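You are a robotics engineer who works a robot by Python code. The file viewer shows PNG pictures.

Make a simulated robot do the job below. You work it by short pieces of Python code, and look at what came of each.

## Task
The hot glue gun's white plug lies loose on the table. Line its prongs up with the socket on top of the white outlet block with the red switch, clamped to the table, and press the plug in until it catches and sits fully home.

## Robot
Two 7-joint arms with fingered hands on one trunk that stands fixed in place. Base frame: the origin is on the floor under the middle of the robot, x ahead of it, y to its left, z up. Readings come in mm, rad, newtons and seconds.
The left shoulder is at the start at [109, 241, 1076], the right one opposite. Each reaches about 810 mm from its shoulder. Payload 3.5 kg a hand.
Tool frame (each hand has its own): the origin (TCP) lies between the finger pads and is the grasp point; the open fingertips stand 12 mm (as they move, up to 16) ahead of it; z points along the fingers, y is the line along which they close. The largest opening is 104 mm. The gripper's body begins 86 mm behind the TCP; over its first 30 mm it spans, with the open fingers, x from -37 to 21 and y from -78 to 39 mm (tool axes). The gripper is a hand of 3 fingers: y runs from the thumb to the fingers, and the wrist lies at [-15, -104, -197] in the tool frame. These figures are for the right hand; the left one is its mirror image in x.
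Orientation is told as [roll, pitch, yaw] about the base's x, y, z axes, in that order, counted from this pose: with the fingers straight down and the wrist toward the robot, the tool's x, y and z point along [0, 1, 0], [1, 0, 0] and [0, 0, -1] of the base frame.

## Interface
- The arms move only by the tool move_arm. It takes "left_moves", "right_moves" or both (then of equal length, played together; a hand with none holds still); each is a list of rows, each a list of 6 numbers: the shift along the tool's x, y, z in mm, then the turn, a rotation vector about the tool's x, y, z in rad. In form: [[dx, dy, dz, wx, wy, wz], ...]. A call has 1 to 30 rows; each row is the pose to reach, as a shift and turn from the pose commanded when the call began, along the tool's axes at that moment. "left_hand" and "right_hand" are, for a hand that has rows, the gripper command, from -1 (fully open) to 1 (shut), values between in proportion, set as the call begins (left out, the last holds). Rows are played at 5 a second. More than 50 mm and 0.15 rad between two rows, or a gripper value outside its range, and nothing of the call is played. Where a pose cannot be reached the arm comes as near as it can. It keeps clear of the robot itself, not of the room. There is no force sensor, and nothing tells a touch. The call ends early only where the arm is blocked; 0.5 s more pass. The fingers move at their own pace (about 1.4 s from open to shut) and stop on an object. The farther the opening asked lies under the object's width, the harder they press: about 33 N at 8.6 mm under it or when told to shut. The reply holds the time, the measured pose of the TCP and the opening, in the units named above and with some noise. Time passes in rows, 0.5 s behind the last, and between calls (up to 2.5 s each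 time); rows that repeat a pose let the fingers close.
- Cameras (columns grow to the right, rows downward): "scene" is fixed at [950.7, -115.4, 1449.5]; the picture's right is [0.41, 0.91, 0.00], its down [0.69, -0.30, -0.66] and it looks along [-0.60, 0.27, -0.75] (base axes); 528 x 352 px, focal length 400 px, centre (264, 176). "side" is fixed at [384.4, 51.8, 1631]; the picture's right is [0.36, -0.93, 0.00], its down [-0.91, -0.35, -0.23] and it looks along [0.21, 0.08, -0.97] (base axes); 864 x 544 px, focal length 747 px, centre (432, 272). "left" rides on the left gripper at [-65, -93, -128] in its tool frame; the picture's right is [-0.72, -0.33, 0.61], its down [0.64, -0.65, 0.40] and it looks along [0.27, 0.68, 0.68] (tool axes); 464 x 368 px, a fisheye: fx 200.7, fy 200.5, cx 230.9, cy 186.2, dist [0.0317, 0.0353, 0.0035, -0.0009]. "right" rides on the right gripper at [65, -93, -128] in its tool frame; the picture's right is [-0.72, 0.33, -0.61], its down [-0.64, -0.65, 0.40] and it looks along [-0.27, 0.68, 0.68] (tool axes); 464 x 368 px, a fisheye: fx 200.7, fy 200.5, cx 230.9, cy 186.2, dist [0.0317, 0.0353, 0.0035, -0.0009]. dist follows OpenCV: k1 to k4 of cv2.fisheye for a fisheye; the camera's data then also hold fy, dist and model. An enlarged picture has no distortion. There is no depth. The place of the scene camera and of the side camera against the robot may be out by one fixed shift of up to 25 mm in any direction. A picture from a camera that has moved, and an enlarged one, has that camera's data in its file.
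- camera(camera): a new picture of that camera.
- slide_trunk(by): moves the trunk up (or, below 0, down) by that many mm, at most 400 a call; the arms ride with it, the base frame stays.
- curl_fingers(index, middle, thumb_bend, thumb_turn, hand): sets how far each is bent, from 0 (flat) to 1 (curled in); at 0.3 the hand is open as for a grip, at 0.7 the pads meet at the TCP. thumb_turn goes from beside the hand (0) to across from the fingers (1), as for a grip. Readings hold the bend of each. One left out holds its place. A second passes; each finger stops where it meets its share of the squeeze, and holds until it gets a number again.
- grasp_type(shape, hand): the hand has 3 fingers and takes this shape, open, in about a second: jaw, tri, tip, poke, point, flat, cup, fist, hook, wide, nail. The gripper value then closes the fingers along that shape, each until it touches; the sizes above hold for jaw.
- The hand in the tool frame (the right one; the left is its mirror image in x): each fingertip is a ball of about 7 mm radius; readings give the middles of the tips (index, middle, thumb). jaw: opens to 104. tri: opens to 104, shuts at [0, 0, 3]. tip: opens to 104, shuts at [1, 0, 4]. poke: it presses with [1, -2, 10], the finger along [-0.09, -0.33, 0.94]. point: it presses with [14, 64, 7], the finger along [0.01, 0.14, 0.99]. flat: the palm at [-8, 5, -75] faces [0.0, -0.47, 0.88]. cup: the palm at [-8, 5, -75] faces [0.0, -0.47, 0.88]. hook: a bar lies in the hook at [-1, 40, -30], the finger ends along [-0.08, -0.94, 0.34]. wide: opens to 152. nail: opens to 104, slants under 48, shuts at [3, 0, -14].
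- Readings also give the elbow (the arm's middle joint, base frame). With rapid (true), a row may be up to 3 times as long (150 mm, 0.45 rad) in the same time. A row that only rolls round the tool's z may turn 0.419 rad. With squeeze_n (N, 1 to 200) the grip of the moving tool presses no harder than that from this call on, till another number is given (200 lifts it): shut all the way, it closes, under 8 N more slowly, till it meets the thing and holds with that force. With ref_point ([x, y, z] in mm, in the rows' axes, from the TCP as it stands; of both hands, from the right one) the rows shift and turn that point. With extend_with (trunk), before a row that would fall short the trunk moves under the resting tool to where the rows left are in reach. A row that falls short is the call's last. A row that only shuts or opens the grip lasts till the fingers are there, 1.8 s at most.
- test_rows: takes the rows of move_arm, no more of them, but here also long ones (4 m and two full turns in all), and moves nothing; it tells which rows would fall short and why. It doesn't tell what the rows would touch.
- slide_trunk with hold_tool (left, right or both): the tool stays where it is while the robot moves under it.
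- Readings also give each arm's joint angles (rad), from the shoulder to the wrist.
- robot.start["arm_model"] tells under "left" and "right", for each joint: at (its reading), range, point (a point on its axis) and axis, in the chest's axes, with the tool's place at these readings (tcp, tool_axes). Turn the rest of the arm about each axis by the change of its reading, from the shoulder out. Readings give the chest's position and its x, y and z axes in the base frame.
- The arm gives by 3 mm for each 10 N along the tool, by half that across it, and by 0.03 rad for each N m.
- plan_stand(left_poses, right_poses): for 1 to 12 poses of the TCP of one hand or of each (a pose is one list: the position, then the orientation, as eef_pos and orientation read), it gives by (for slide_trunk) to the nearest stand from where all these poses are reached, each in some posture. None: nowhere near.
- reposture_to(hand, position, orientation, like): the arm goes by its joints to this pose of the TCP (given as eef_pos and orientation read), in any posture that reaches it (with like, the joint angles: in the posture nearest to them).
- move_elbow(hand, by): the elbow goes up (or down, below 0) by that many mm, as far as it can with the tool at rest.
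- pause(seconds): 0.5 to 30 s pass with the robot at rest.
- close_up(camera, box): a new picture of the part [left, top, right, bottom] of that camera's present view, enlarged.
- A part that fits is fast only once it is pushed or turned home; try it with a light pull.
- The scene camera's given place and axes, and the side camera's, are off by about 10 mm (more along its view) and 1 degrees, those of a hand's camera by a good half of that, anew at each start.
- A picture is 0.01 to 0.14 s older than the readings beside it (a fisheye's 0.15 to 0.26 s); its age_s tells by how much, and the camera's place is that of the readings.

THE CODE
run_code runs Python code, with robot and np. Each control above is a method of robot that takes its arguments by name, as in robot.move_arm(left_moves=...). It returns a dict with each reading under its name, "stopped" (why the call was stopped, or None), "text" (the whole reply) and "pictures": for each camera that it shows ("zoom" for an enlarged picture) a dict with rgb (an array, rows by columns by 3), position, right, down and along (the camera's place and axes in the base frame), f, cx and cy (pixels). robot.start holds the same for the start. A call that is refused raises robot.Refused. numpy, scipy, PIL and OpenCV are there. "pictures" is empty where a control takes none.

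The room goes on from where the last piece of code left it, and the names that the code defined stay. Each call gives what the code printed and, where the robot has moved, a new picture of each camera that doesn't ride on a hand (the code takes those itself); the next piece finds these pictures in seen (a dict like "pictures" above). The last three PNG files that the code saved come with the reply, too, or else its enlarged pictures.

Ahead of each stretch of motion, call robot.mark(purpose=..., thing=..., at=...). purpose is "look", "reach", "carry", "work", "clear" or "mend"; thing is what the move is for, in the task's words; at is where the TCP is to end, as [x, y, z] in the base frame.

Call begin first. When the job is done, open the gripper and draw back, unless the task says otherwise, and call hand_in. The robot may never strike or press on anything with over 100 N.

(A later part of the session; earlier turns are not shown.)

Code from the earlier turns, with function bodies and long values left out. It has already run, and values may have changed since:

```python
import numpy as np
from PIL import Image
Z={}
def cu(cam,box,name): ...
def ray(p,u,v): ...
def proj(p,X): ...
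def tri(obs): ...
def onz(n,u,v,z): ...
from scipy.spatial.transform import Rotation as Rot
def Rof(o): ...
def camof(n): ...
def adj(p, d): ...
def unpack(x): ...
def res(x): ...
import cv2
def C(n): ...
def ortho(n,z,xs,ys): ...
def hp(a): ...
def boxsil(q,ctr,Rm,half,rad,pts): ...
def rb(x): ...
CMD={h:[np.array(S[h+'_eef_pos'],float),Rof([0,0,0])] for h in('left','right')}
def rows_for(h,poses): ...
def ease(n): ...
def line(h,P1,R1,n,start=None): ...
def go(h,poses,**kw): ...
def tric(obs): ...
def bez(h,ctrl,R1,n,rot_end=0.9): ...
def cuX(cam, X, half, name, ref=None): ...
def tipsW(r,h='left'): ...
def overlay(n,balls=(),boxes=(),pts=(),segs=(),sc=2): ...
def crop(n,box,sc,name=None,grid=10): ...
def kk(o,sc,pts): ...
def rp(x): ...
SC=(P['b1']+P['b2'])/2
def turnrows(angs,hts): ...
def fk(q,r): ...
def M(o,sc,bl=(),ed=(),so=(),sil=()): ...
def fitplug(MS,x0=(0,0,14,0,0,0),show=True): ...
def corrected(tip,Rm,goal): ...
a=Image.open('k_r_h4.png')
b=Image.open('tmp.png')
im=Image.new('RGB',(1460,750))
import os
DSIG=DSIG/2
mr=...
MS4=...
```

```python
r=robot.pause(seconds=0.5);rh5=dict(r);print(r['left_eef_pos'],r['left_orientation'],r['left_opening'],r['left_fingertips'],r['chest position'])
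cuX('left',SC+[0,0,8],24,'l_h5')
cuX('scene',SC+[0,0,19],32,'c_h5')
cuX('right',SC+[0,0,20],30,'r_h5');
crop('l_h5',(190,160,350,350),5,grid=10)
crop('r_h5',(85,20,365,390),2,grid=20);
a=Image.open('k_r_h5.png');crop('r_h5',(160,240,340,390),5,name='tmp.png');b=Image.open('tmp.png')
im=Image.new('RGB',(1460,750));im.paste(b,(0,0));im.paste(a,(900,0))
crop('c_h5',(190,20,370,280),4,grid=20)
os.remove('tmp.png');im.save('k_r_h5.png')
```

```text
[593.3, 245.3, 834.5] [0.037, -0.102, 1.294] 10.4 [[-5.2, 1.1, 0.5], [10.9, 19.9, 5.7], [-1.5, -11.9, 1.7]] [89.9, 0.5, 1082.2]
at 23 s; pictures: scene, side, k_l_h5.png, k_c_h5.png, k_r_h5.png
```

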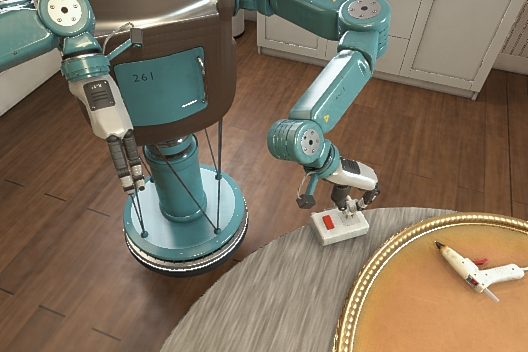

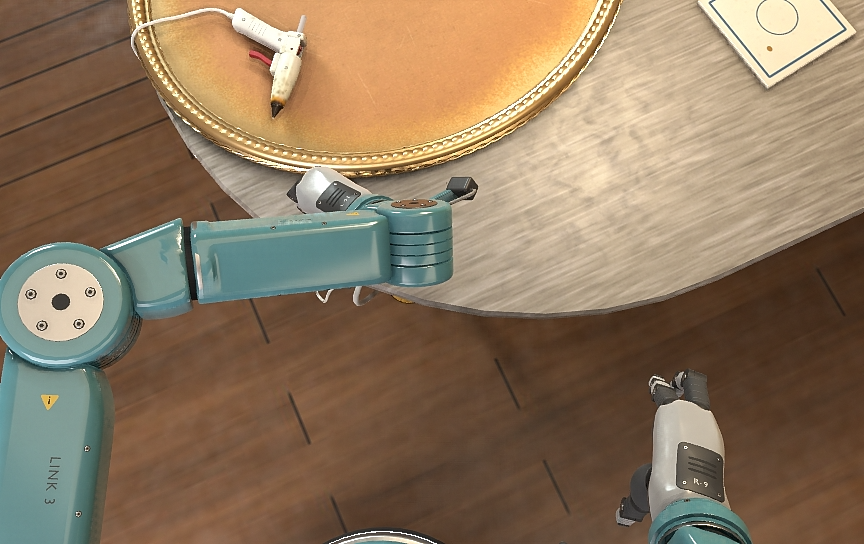

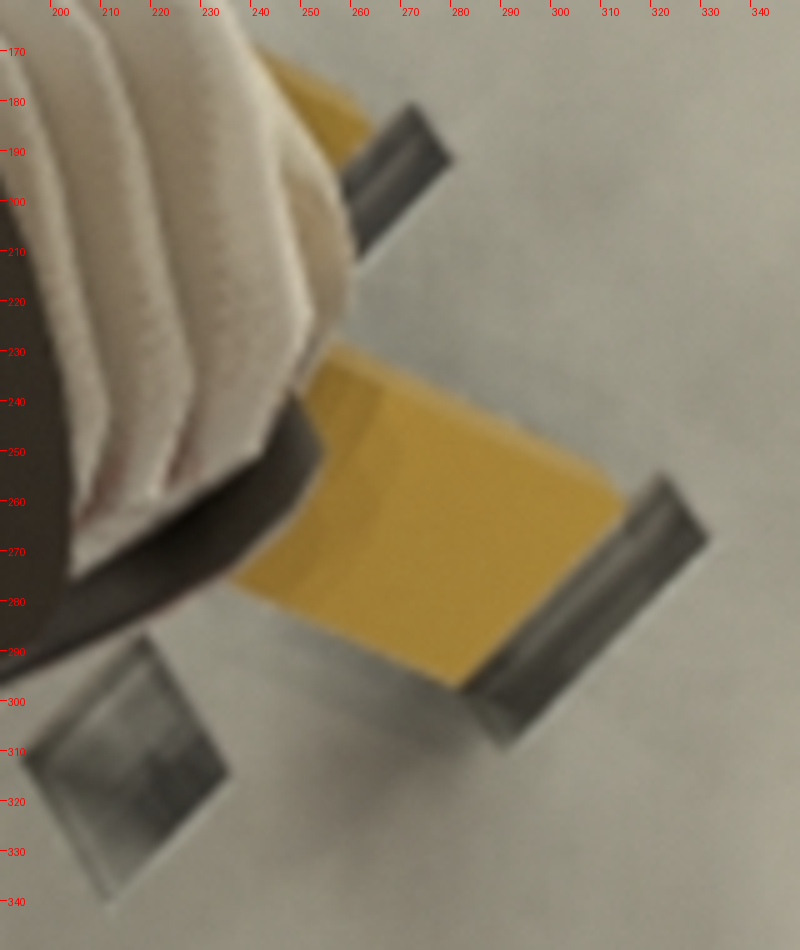

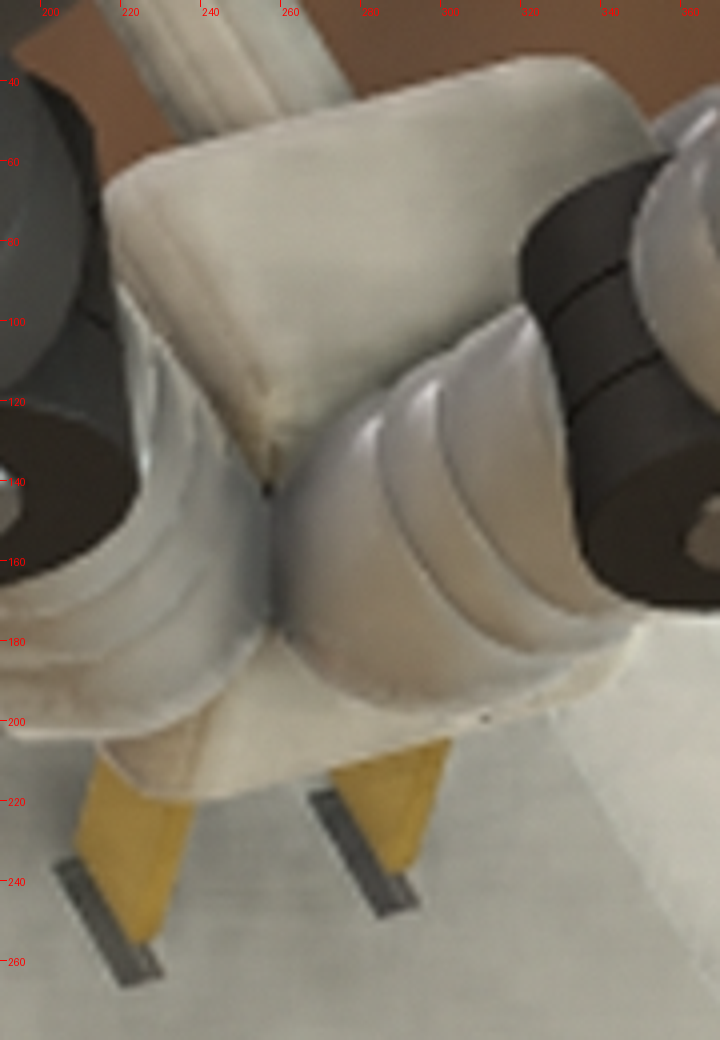

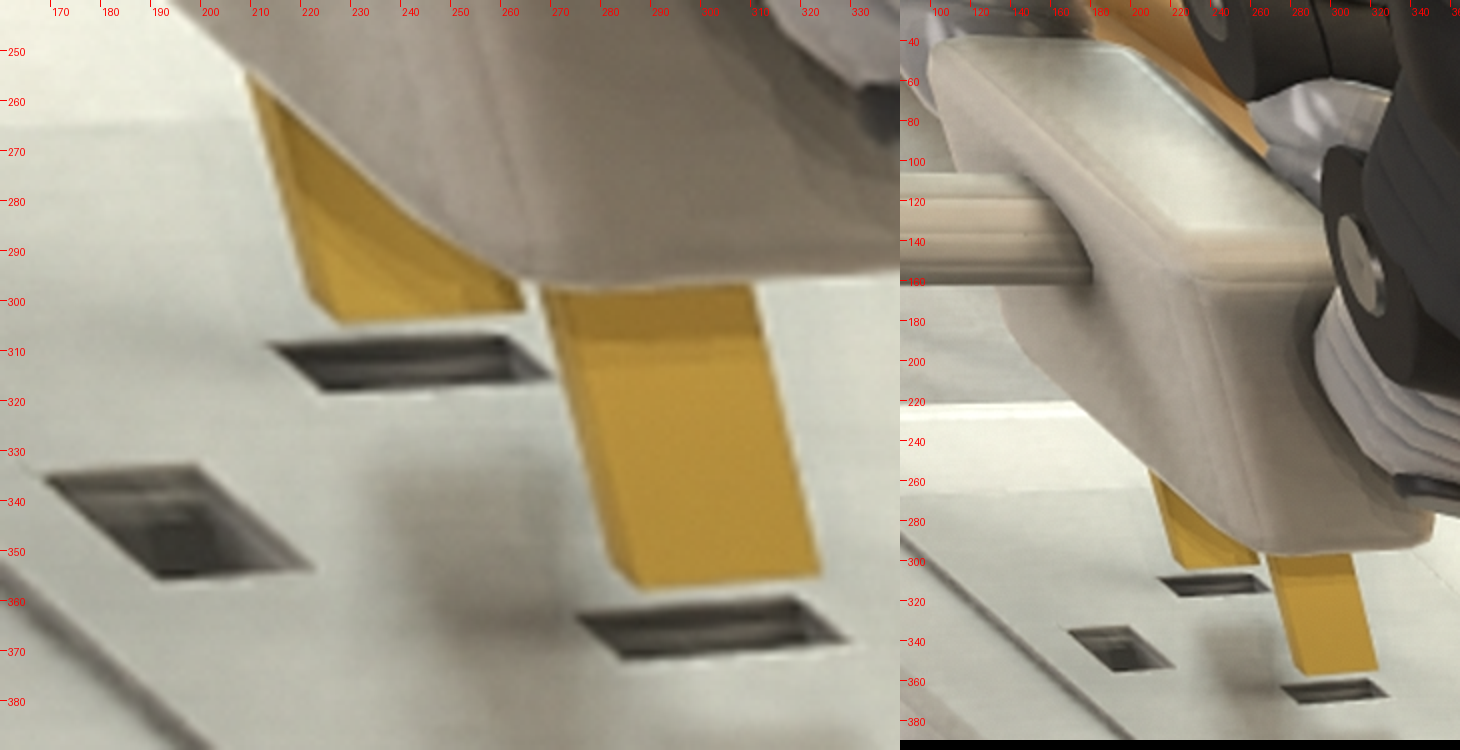

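```python
mr=M((160,240),5,[(-1,-1,1,610,563),(-1,-1,-1,639,591),(-1,1,-1,823,575),(1,-1,1,309,296),(1,-1,-1,339,325),(1,1,-1,525,310)],[(-1,1,-1,753,283),(-1,-1,1,541,288),(1,-1,1,247,75)],
  [(-1,-1,1,571,613),(-1,1,1,796,594),(-1,1,-1,851,641),(-1,-1,-1,622,661),(1,-1,1,266,342),(1,1,1,502,331),(1,-1,-1,323,394),(0,-1,1,42,477),(0,1,1,197,463),(0,1,-1,316,568),(0,-1,-1,160,582)])
mr['sil']=[(u+1.5,v+3.8) for u,v in MS4['r_h4']['sil']]
MS5={'l_h5':M((190,160),5,[(-1,-1,-1,456,688),(-1,1,-1,628,506),(-1,1,1,603,469),(1,1,-1,375,127),(1,1,1,352,93)],[(-1,1,1,345,343),(-1,-1,-1,232,583),(1,1,1,260,46)],
  [(1,1,1,412,100),(1,1,-1,456,160),(-1,1,1,663,470),(-1,1,-1,712,539),(-1,-1,-1,504,754),(0,1,-1,233,774),(0,-1,-1,106,906),(0,-1,1,19,761)]),
'r_h5':mr,
'c_h5':M((190,20),4,[(-1,-1,-1,74,845),(-1,1,-1,133,945),(-1,1,1,157,939),(1,1,-1,388,876),(1,1,1,412,870)],[(-1,1,1,195,802),(1,1,1,451,741),(-1,-1,-1,99,758)],
  [(-1,-1,-1,53,866),(-1,1,1,165,976),(-1,1,-1,122,988),(1,-1,-1,306,795),(1,1,1,421,907),(1,1,-1,379,919)],
  [(106,188),(148,155),(350,99),(500,63),(588,61),(643,127),(128,783),(200,800),(320,772),(460,733),(600,688)])}
x5,(tip5,Rm5,dm)=fitplug(MS5,(0,0,2,0,0,0))
for pair in(['l_h5','r_h5'],['l_h5','c_h5'],['r_h5','c_h5']):
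    print(pair);fitplug({k:MS5[k] for k in pair},(0,0,2,0,0,0))
```

```text
tips in socket frame [ 0.427 -0.369  2.855] +- [0.022 0.036 0.049] angles [-0.7   -0.315  0.146] +- [0.169 0.138 0.139] rms 0.71 max 2.0
dims [16.126  5.883  1.228  7.229  2.223  4.718  8.347 12.731 14.948  3.705]
['l_h5', 'r_h5']
tips in socket frame [ 0.433 -0.351  2.832] +- [0.024 0.047 0.06 ] angles [-0.631 -0.234  0.071] +- [0.211 0.181 0.154] rms 0.76 max 1.8
dims [16.115  5.888  1.24   7.256  2.253  4.72   8.333 12.774 14.891  3.719]
['l_h5', 'c_h5']
tips in socket frame [ 0.419 -0.392  2.897] +- [0.066 0.091 0.131] angles [-0.667 -0.182  0.181] +- [0.263 0.26  0.189] rms 0.51 max 1.5
dims [16.173  5.873  1.211  7.132  2.177  4.655  8.371 12.707 15.005  3.704]
['r_h5', 'c_h5']
tips in socket frame [ 0.419 -0.367  2.848] +- [0.029 0.041 0.056] angles [-0.78  -0.342  0.23 ] +- [0.198 0.157 0.182] rms 0.68 max 1.7
dims [16.117  5.867  1.232  7.282  2.233  4.76   8.34  12.726 14.956  3.694]
at 23 s; pictures: none, as the robot has not moved
```

```python
poses=[corrected(tip5,Rm5,[0,0,z]) for z in(2.2,1.2,-0.2,-2,-4,-6)]
robot.mark(purpose='work',thing="hot glue gun's white plug",at=[float(a) for a in poses[-1][0]])
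r=go('left',poses);rh6=dict(r)
cuX('left',SC+[0,0,8],28,'l_h6')
cuX('scene',SC+[0,0,15],32,'c_h6')
cuX('right',SC+[0,0,16],32,'r_h6');
```

```text
stopped None t 25.0
 cmd [593.813 244.775 827.354] read [593.5, 243.8, 826.0] [0.047, -0.119, 1.293] open 10.9 tips [[-4.6, 1.4, 1.8], [10.9, 19.9, 5.7], [-1.2, -12.5, 2.3]] bend [0.72, 0.59, 0.65, 1.0]
 q [1.941, 0.41, -1.972, 1.499, 1.204, -1.806, 2.353] elbow [395.6, 337.9, 1098.9] chest [89.9, 1.2, 1080.5]
at 25 s; pictures: scene, side, l_h6.png, c_h6.png, r_h6.png
```

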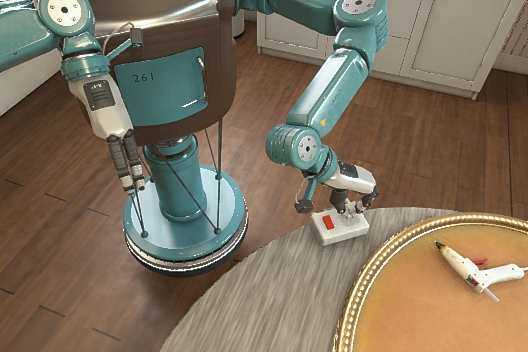

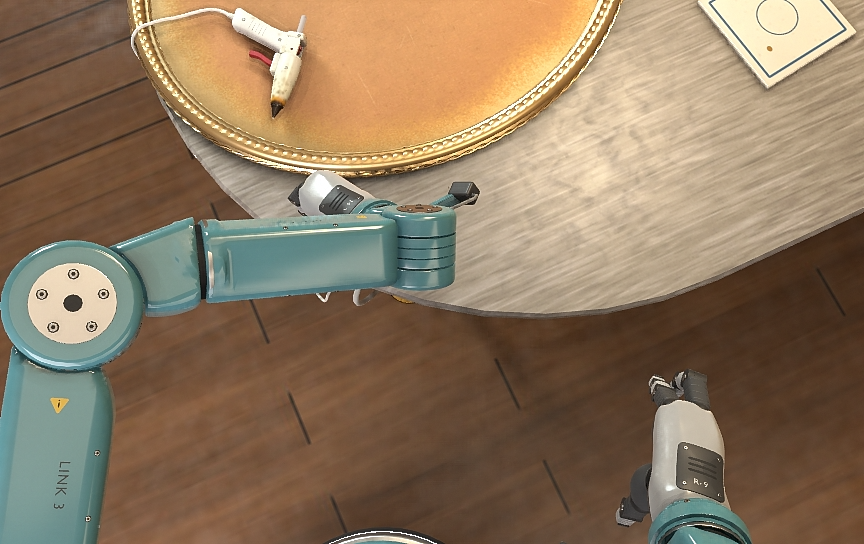

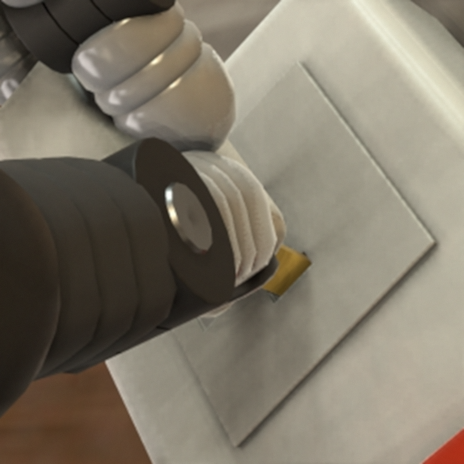

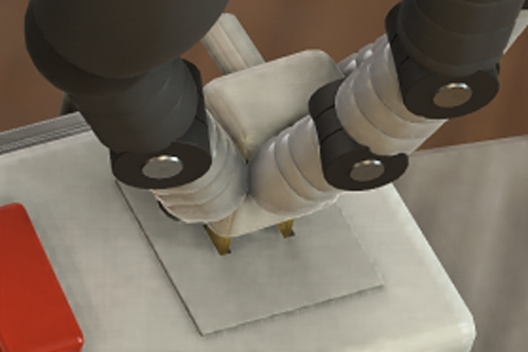

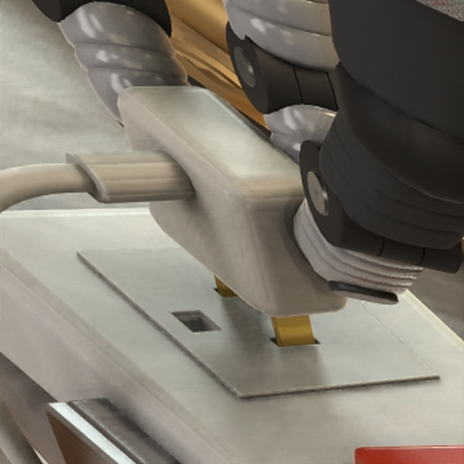

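```python
P0,Rt=CMD['left']
poses=[(P0+[0,0.5*min(1,d/5),-d],Rt) for d in(1.5,3.5,6,8.5,10.5,12,13.2,14)]
robot.mark(purpose='work',thing="hot glue gun's white plug",at=[float(a) for a in poses[-1][0]])
r=go('left',poses);rh7=dict(r)
cuX('left',SC+[0,0,8],28,'l_h7')
cuX('scene',SC+[0,0,12],32,'c_h7')
cuX('right',SC+[0,0,13],32,'r_h7');
```

```text
stopped None t 27.1
 cmd [593.813 245.275 813.354] read [593.6, 244.1, 815.2] [0.045, -0.119, 1.295] open 10.2 tips [[-6.7, -0.5, 0.0], [11.0, 19.7, 4.7], [-1.2, -12.5, 2.3]] bend [0.73, 0.59, 0.65, 1.0]
 q [1.918, 0.407, -1.976, 1.485, 1.187, -1.792, 2.358] elbow [397.0, 336.7, 1093.4] chest [89.6, 0.4, 1081.7]
at 27 s; pictures: scene, side, l_h7.png, c_h7.png, r_h7.png
```

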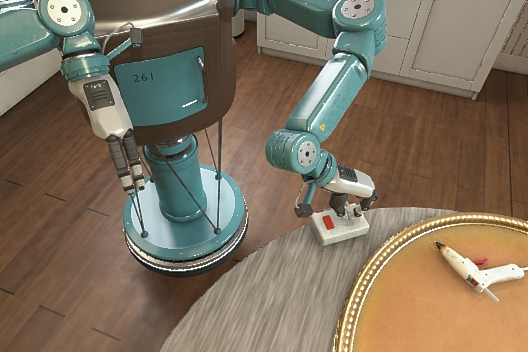

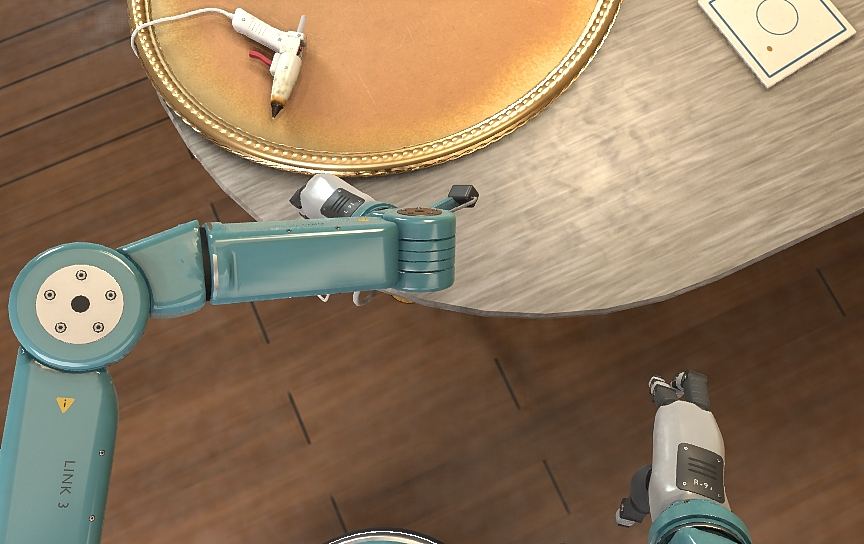

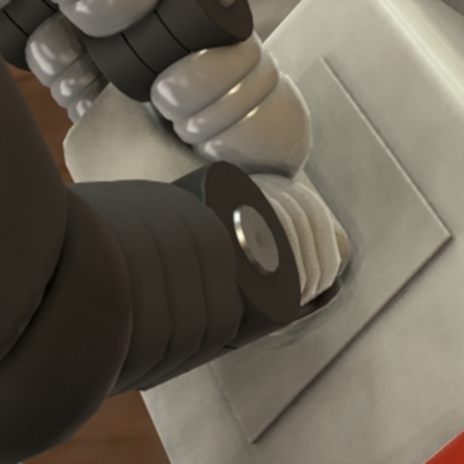

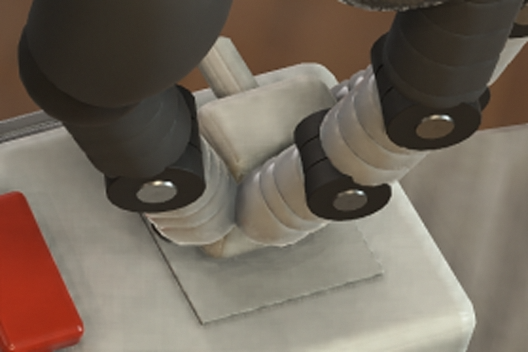

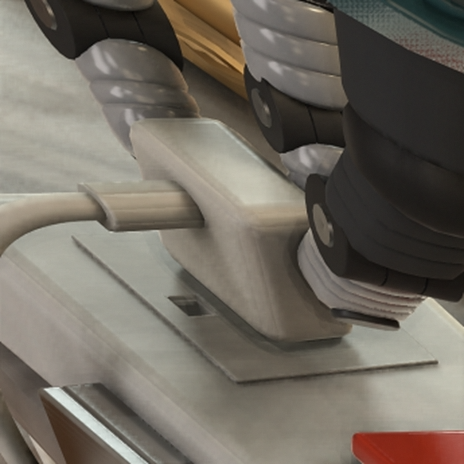

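```python
crop('r_h7',(60,100,450,400),3,grid=20)
crop('c_h7',(130,50,400,335),3,grid=20)
```

```text
at 27 s; pictures: k_r_h7.png, k_c_h7.png
```

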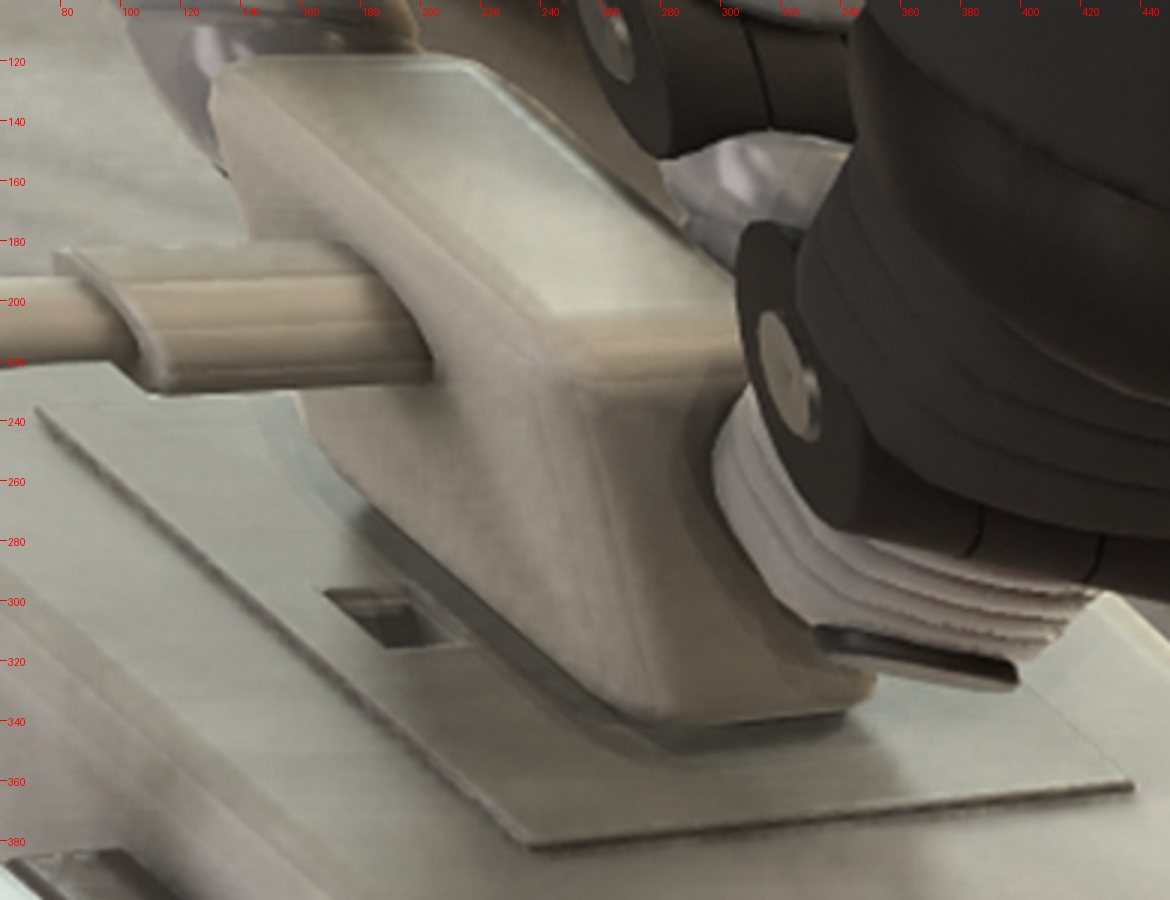

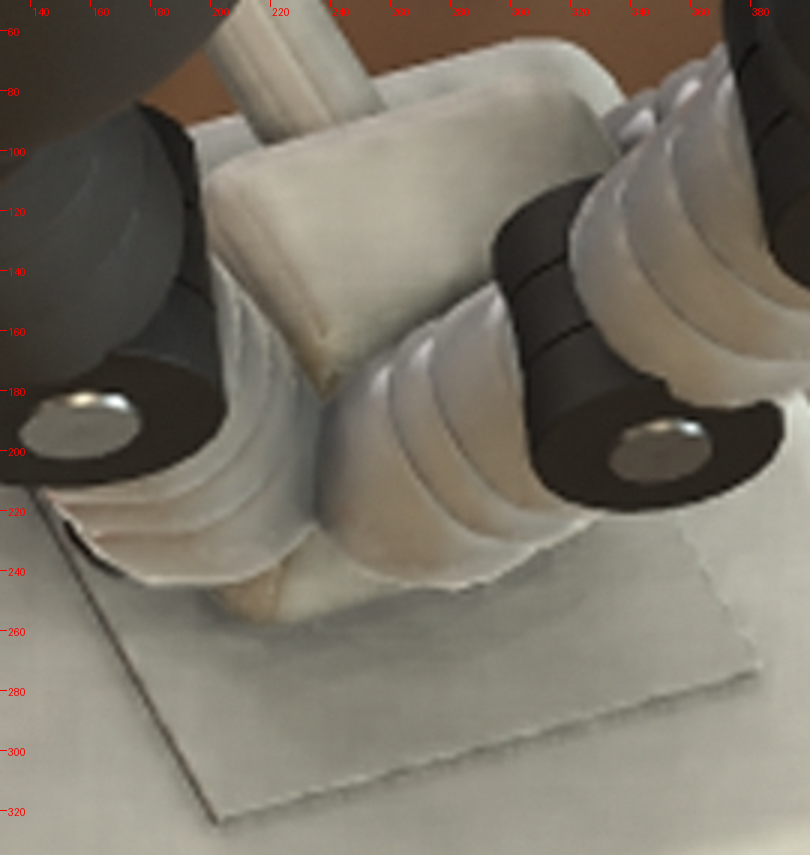

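```python
DIM=np.array([16.1,5.88,1.23,7.23,2.2,4.72,8.35,12.73,14.94,3.7]);DSIG=DSIG/5
MS7={'r_h7':M((60,100),3,[],[],[(2,-1,1,37,406),(2,-1,-1,532,845),(2,1,-1,1135,782),(0,-1,1,321,591),(0,-1,-1,388,648),(0,1,-1,470,644)],
 [(209,100),(230,180),(246,235),(298,400),(318,445),(370,502),(470,587),(590,692),(670,724),(760,718),(840,712),(875,680),(480,63),(560,122),(680,226),(260,56),(420,54)]),
'c_h7':M((130,50),3,[],[],[(2,1,-1,217,820),(2,1,1,762,665)],[(204,185),(240,157),(400,108),(500,77),(570,85),(610,145),(215,600),(275,624),(380,598)])}
x7,(tip7,Rm7,dm)=fitplug(MS7,(0,0,-15,0,0,0));print('gap',x7[2]+x7[8-2])
```

```text
tips in socket frame [ -0.151  -0.18  -15.505] +- [0.269 0.457 0.157] angles [-0.473  0.049  1.334] +- [0.771 0.491 0.666] rms 0.77 max 3.3
dims [16.1    5.88   1.23   7.23   2.2    4.689  8.342 12.72  14.932  3.725]
gap 0.5954448519429594
at 27 s; pictures: none, as the robot has not moved
```

```python
P0,Rt=CMD['left']
poses=[(P0+[0,0,-d],Rt) for d in(1.2,2.6,4,5)]
robot.mark(purpose='work',thing="hot glue gun's white plug",at=[float(a) for a in poses[-1][0]])
r=go('left',poses);rh8=dict(r)
cuX('left',SC+[0,0,8],28,'l_h8')
cuX('scene',SC+[0,0,12],32,'c_h8')
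cuX('right',SC+[0,0,13],32,'r_h8');
crop('r_h8',(60,100,450,400),3,grid=20)
crop('c_h8',(130,50,400,335),3,grid=20)
```

```text
stopped None t 28.3
 cmd [593.813 245.275 808.354] read [593.3, 244.4, 815.4] [0.042, -0.122, 1.295] open 10.1 tips [[-6.1, 0.6, 0.8], [11.0, 21.0, 5.2], [-1.2, -11.2, 1.9]] bend [0.73, 0.59, 0.65, 1.0]
 q [1.913, 0.403, -1.976, 1.484, 1.183, -1.794, 2.36] elbow [395.4, 337.2, 1093.4] chest [87.1, -1.5, 1082.0]
at 28 s; pictures: scene, side, r_h8.png, k_r_h8.png, k_c_h8.png
```

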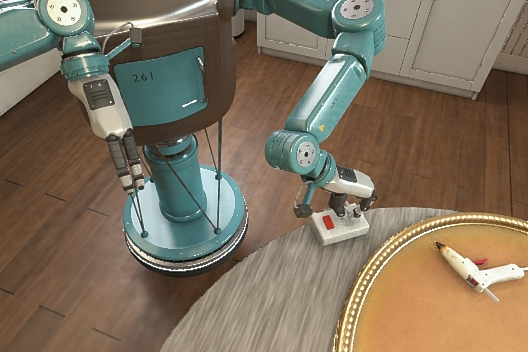

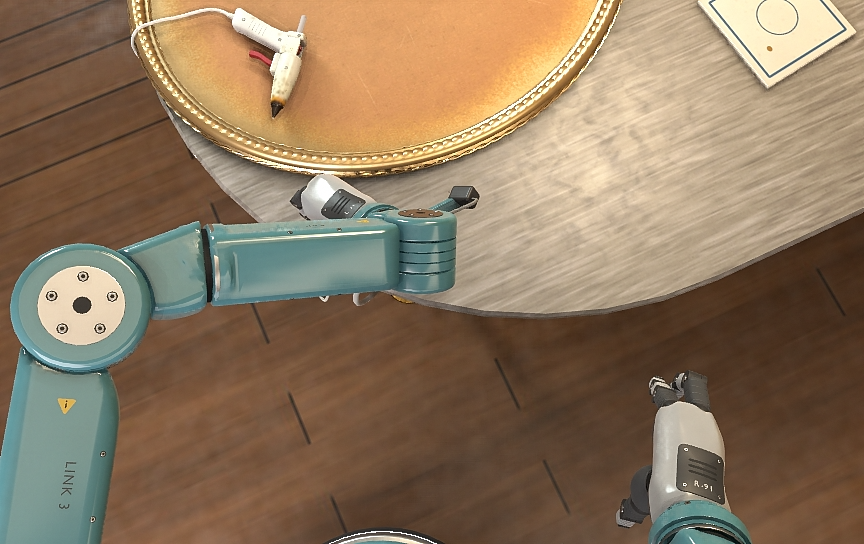

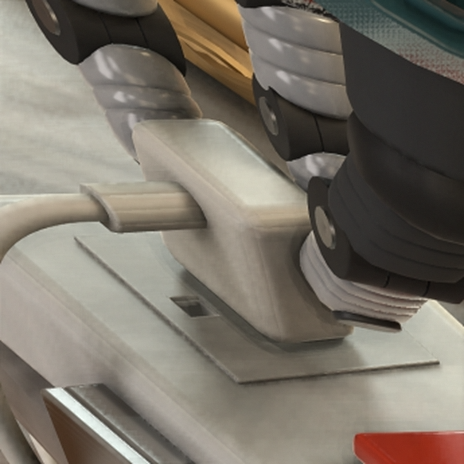

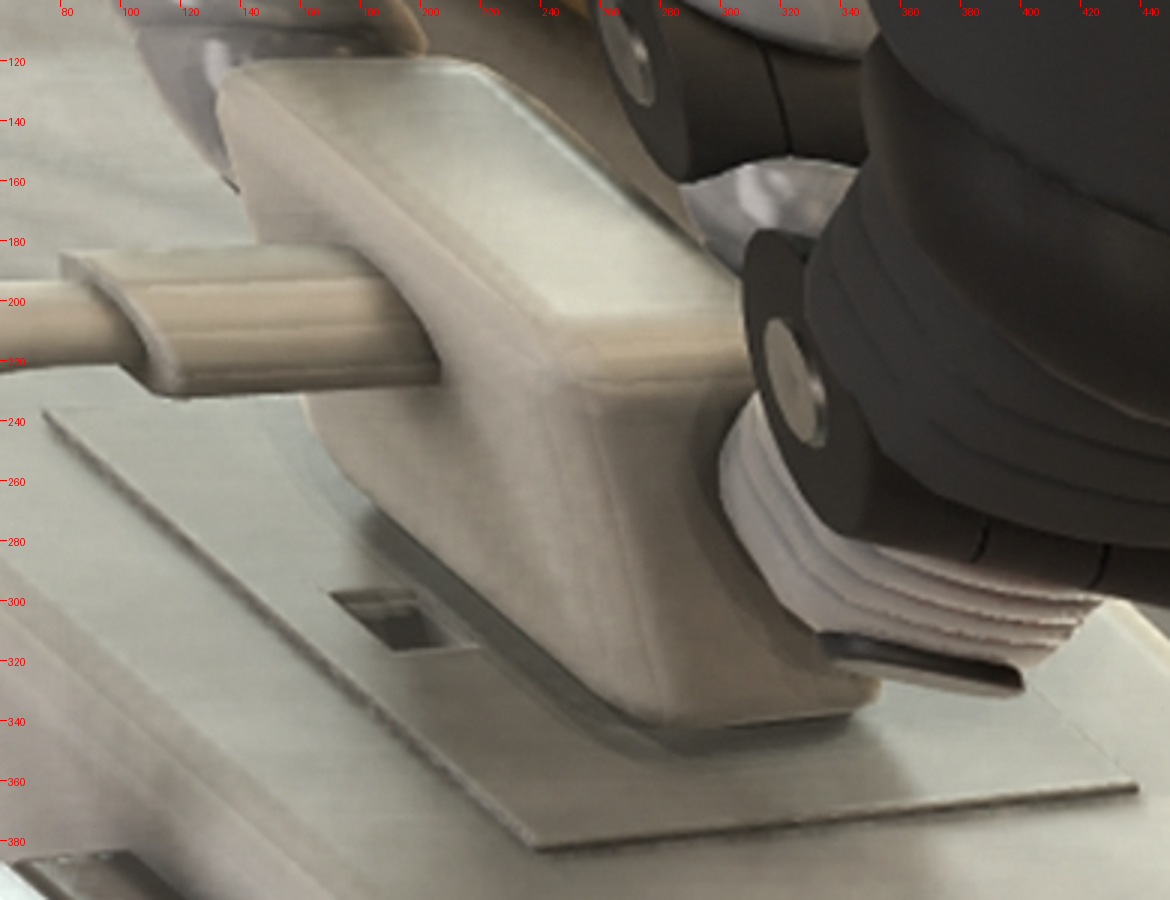

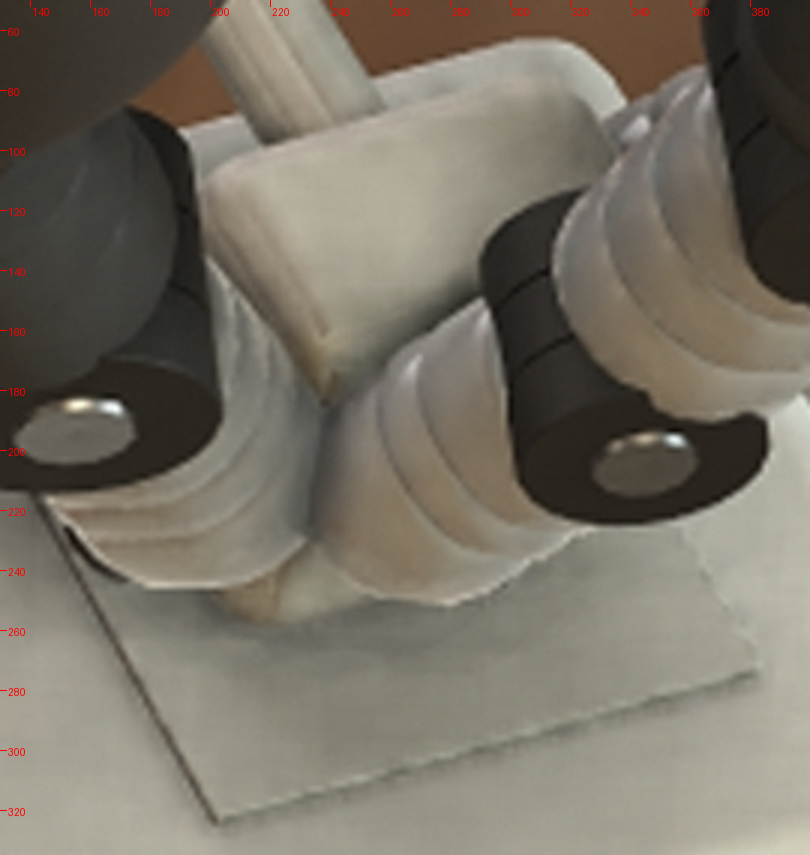

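```python
P0,Rt=CMD['left']
poses=[(np.array([P0[0],P0[1],z]),Rt) for z in(810.5,813.5,816,817.8,818.8,819.2)]
robot.mark(purpose='work',thing="hot glue gun's white plug (light pull to check the catch)",at=[float(a) for a in poses[-1][0]])
r=go('left',poses);rh9=dict(r)
cuX('left',SC+[0,0,8],28,'l_h9')
cuX('scene',SC+[0,0,12],32,'c_h9')
cuX('right',SC+[0,0,13],32,'r_h9');
crop('r_h9',(60,100,450,400),3,grid=20)
crop('c_h9',(130,50,400,335),3,grid=20)
```

```text
stopped None t 29.6
 cmd [593.813 245.275 819.2  ] read [594.1, 244.1, 816.7] [0.045, -0.116, 1.293] open 9.7 tips [[-5.0, 1.1, 0.8], [11.0, 21.0, 5.2], [0.4, -12.0, 1.8]] bend [0.72, 0.59, 0.65, 1.0]
 q [1.918, 0.41, -1.97, 1.492, 1.187, -1.796, 2.356] elbow [394.3, 336.1, 1092.6] chest [90.8, 0.5, 1081.3]
at 30 s; pictures: scene, side, r_h9.png, k_r_h9.png, k_c_h9.png
```

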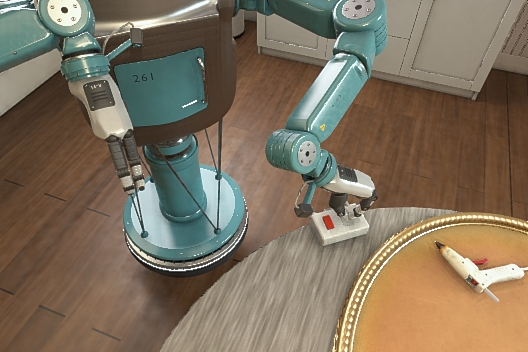

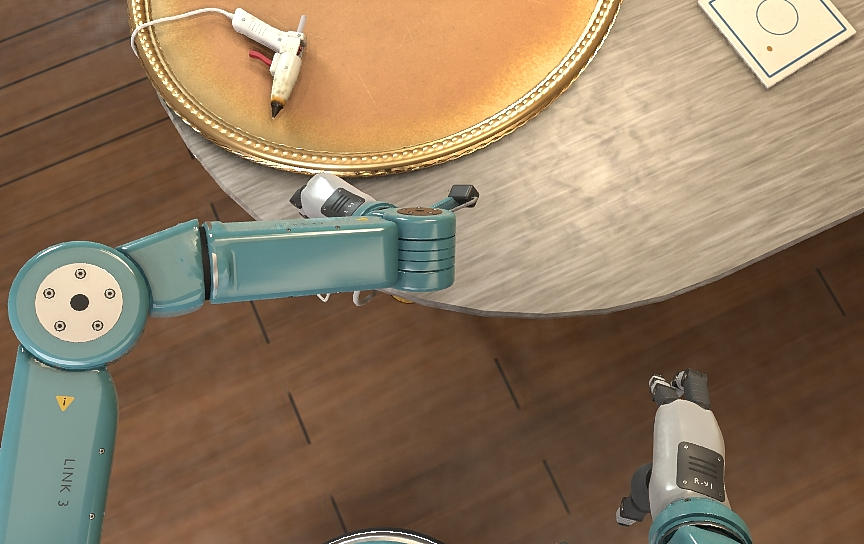

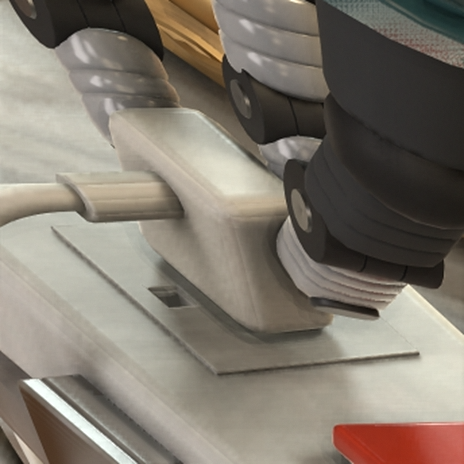

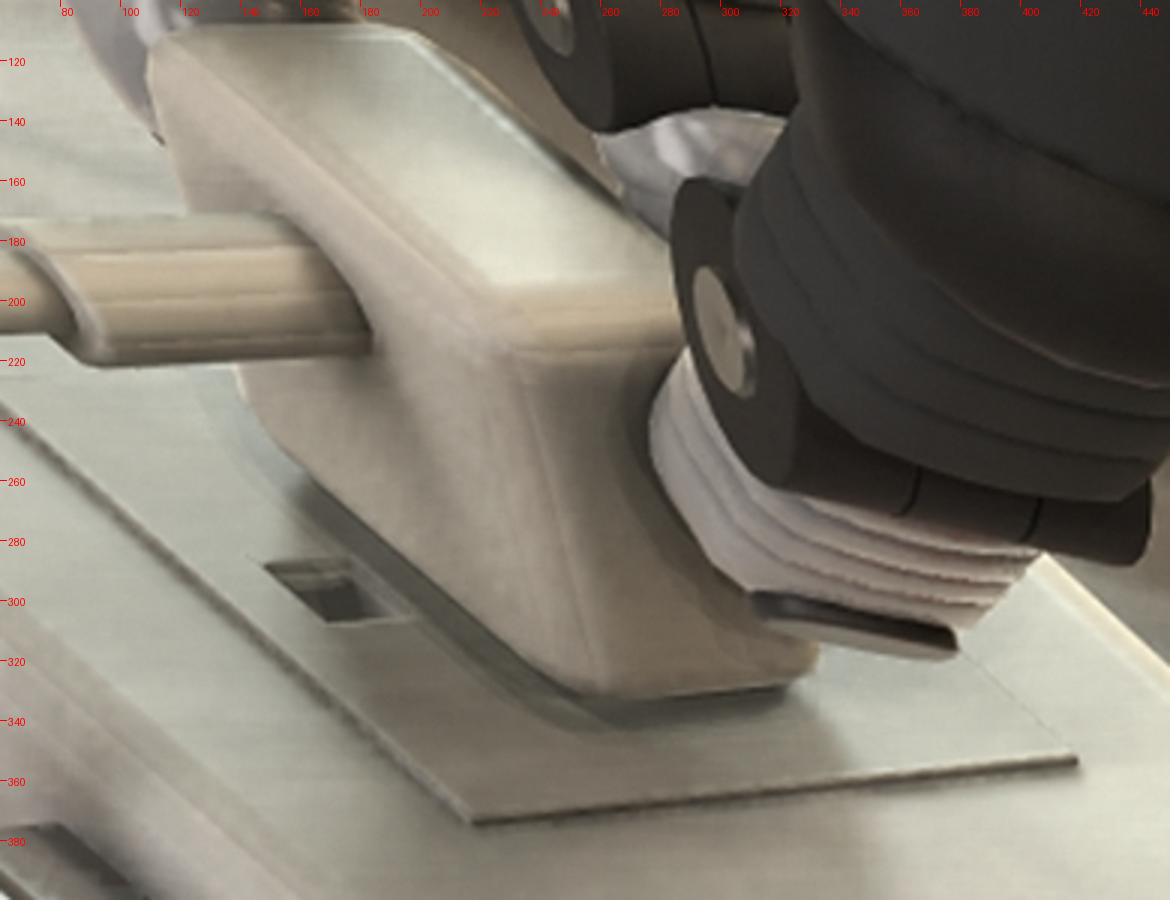

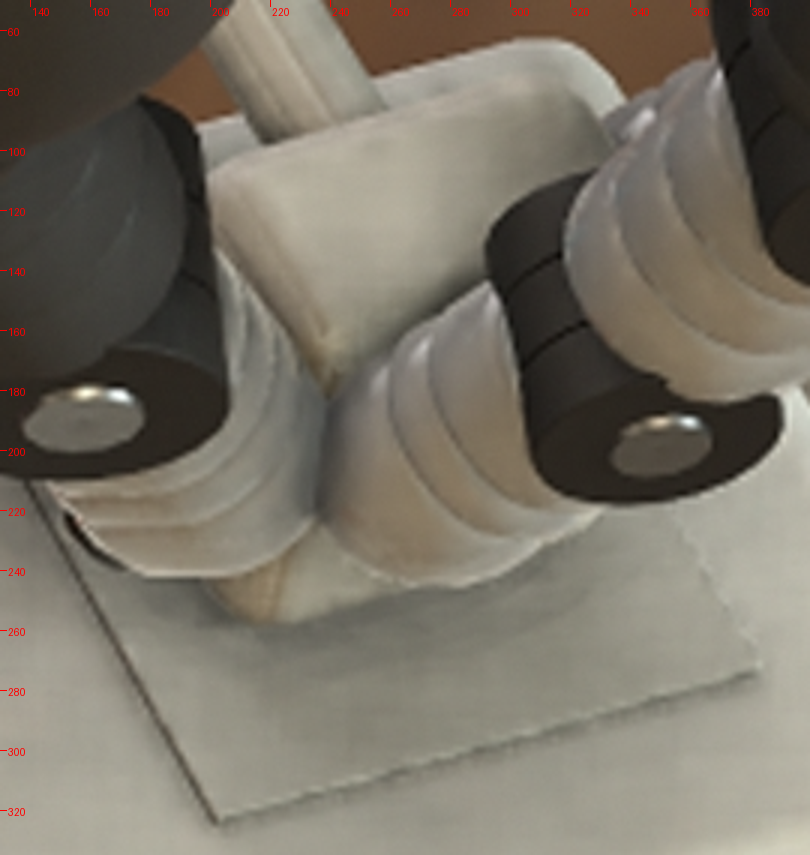

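```python
def shift(a,b,box,init=(0,0)):
    A=Z[a]['rgb'].astype(np.float32).mean(2);B=Z[b]['rgb'].astype(np.float32).mean(2)
    T_=A[box[1]:box[3],box[0]:box[2]];W=np.float32([[1,0,box[0]+init[0]],[0,1,box[1]+init[1]]])
    cc,W=cv2.findTransformECC(T_,B,W,cv2.MOTION_TRANSLATION,(3,200,1e-6),None,3)
    return np.array([W[0,2]-box[0],W[1,2]-box[1]]),round(cc,3)
for b in('c_h8','c_h9'): print(b,shift('c_h7',b,(208,68,300,110)),shift('c_h7',b,(185,290,260,335)))
for b,i in(('r_h8',(2,1)),('r_h9',(-20,-10))): print(b,shift('r_h7',b,(90,185,200,235),i),shift('r_h7',b,(215,360,330,395),i),shift('r_h7',b,(160,292,205,322),i))
print('mm per px',830/Z['c_h7']['f'],0.15)
for r in(rh5,rh6,rh7,rh8,rh9): print(r['left_eef_pos'],r['chest position'])
```

```text
c_h8 (array([0.025, 0.045], dtype=float32), 0.998) (array([ 0.037, -0.067], dtype=float32), 0.996)
c_h9 (array([ 0.073, -0.065], dtype=float32), 0.995) (array([-0.014, -0.08 ], dtype=float32), 0.996)
r_h8 (array([2.499, 1.029], dtype=float32), 0.996) (array([2.12 , 0.518], dtype=float32), 0.989) (array([2.13 , 0.765], dtype=float32), 0.998)
r_h9 (array([-20.711,  -9.173], dtype=float32), 0.995) (array([-19.797,  -8.511], dtype=float32), 0.966) (array([-20.113,  -8.921], dtype=float32), 0.998)
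mm per px 0.18255801165731883 0.15
[593.3, 245.3, 834.5] [89.9, 0.5, 1082.2]
[593.5, 243.8, 826.0] [89.9, 1.2, 1080.5]
[593.6, 244.1, 815.2] [89.6, 0.4, 1081.7]
[593.3, 244.4, 815.4] [87.1, -1.5, 1082.0]
[594.1, 244.1, 816.7] [90.8, 0.5, 1081.3]
at 30 s; pictures: none, as the robot has not moved
```

```python
P0,Rt=CMD['left']
Pe=np.array([520,290,950.]);Re=Rof([0,0,0.6])
poses=bez('left',[P0+[0,0,75],P0+[-15,10,125],Pe],Re,12,1.0)
# turn only once the fingers are above the plug
rv=Rot.from_matrix(Rt.T@Re).as_rotvec();fr=np.r_[0,0,0,0.03,0.12,0.27,0.44,0.61,0.77,0.89,0.97,1]
poses=[(p,Rt@Rot.from_rotvec(rv*f).as_matrix()) for (p,_),f in zip(poses,fr)]
print([p.round(0).tolist() for p,_ in poses[:5]],np.linalg.norm(rv)*0.17)
t=robot.test_rows(left_moves=rows_for('left',poses))['text'];print(t)
if t.startswith('every row'):
    robot.mark(purpose='clear',thing="hot glue gun's white plug",at=[float(a) for a in Pe])
    r=go('left',[(P0,Rt)],left_hand=0.1)
    if r['left_opening']>38: r=go('left',poses,left_hand=-1.0)
    cuX('side',SC+[0,-15,10],60,'s_end');cuX('scene',SC+[0,-10,12],50,'c_end');cuX('right',SC+[0,-5,12],45,'r_end')
```

```text
[[594.0, 245.0, 822.0], [594.0, 245.0, 831.0], [593.0, 246.0, 845.0], [592.0, 247.0, 863.0], [588.0, 249.0, 884.0]] 0.11973478893066285
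every row is in reach
left fingertips at the last pose, as now bent (base frame): [[523.0, 286.0, 948.0], [531.0, 311.0, 944.0], [510.0, 283.0, 947.0]]
stopped None t 31.0
 cmd [593.813 245.275 819.2  ] read [593.4, 245.4, 817.0] [0.046, -0.119, 1.294] open 47.9 tips [[-6.2, 32.3, 3.3], [11.1, 32.6, 3.8], [-0.2, -31.4, 2.7]] bend [0.51, 0.51, 0.53, 1.0]
 q [1.92, 0.412, -1.97, 1.494, 1.187, -1.799, 2.354] elbow [394.8, 337.5, 1092.0] chest [89.6, 0.8, 1082.1]
stopped None t 33.7
 cmd [520. 290. 950.] read [520.1, 289.8, 948.1] [-0.003, -0.001, 0.597] open 97.4 tips [[-5.8, 59.1, 3.7], [11.1, 59.1, 4.3], [0.2, -59.4, 2.0]] bend [0.3, 0.3, 0.34, 0.97]
 q [2.318, 0.998, -1.922, 2.164, 1.194, -1.585, 1.728] elbow [276.8, 478.0, 1163.1] chest [87.7, -0.4, 1085.6]
at 38 s; pictures: scene, side, s_end.png, c_end.png, r_end.png
```

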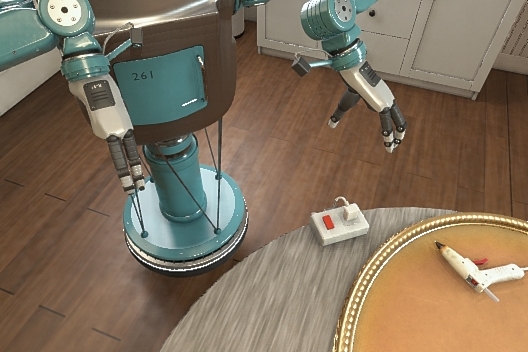

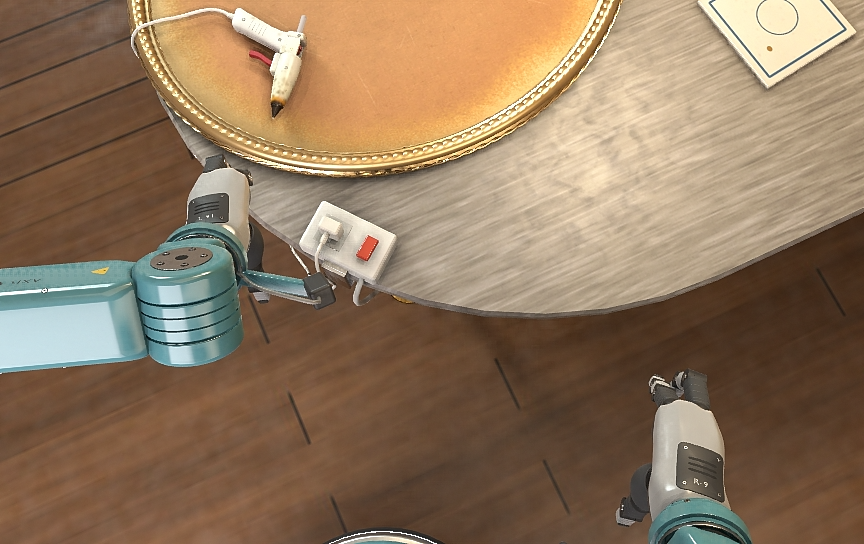

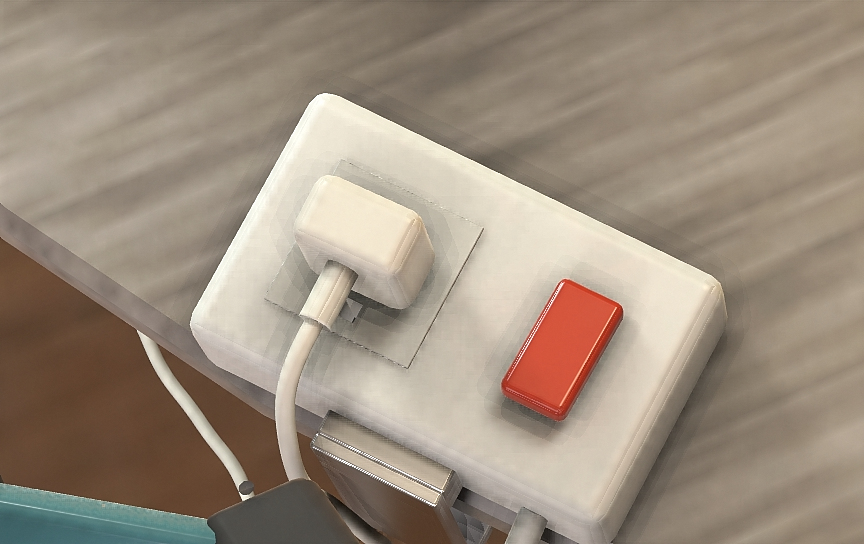

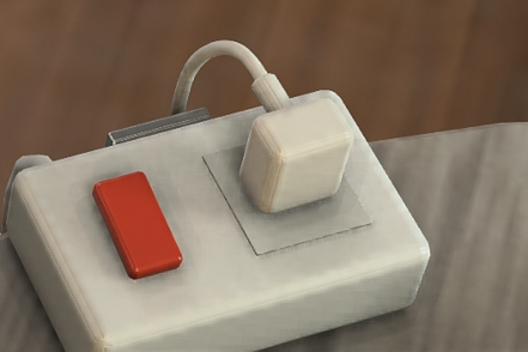

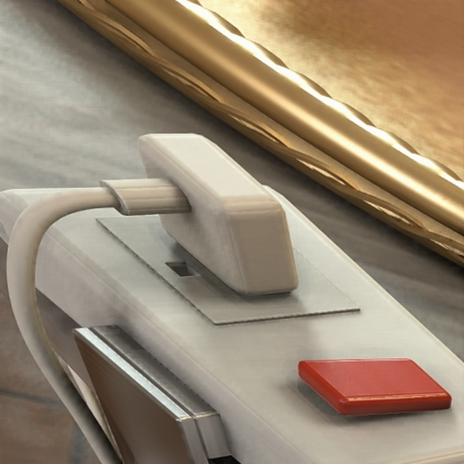

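```python
cuX('scene',SC+[0,0,12],32,'c_fin')
print('plug shift px',shift('c_h7','c_fin',(208,68,300,110)))
cu('side',[280,185,420,315],'s_out2');cu('scene',[300,195,380,255],'c_out2');cu('side',[215,0,335,130],'s_gun2')
print('switch',shift('s_out','s_out2',(485,203,558,262)),shift('c_out','c_out2',(178,150,240,210)),'gun',shift('s_gun','s_gun2',(300,60,580,500)))
im=Image.new('RGB',(1056,352));im.paste(Image.fromarray(Z['c_out']['rgb']),(0,0));im.paste(Image.fromarray(Z['c_out2']['rgb']),(528,0));im.save('cmp.png')
cuX('left',SC+[0,0,12],35,'l_fin');cuX('scene',SC+[0,0,12],32,'c_fin');
```

```text
plug shift px (array([0.637, 0.279], dtype=float32), 0.859)
s_out2 (544, 864, 3) {'position': array([ 384.4,   51.8, 1631. ]), 'right': array([ 0.36 , -0.933,  0.   ]), 'down': array([-0.909, -0.351, -0.226]), 'along': array([ 0.211,  0.081, -0.974]), 'f': 3127.2, 'cx': 775.1, 'cy': 364.1, 'age_s': 0.111}
c_out2 (352, 528, 3) {'position': array([ 950.7, -115.4, 1449.5]), 'right': array([0.405, 0.914, 0.   ]), 'down': array([ 0.686, -0.304, -0.661]), 'along': array([-0.605,  0.268, -0.75 ]), 'f': 2349.0, 'cx': -181.9, 'cy': -111.5, 'age_s': 0.077}
s_gun2 (544, 864, 3) {'position': array([ 384.4,   51.8, 1631. ]), 'right': array([ 0.36 , -0.933,  0.   ]), 'down': array([-0.909, -0.351, -0.226]), 'along': array([ 0.211,  0.081, -0.974]), 'f': 3127.2, 'cx': 1089.0, 'cy': 1138.2, 'age_s': 0.064}
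switch (array([-0.015, -0.031], dtype=float32), 0.999) (array([ 0.047, -0.09 ], dtype=float32), 0.997) gun (array([0.016, 0.009], dtype=float32), 0.998)
at 46 s; pictures: cmp.png, l_fin.png, c_fin.png
```

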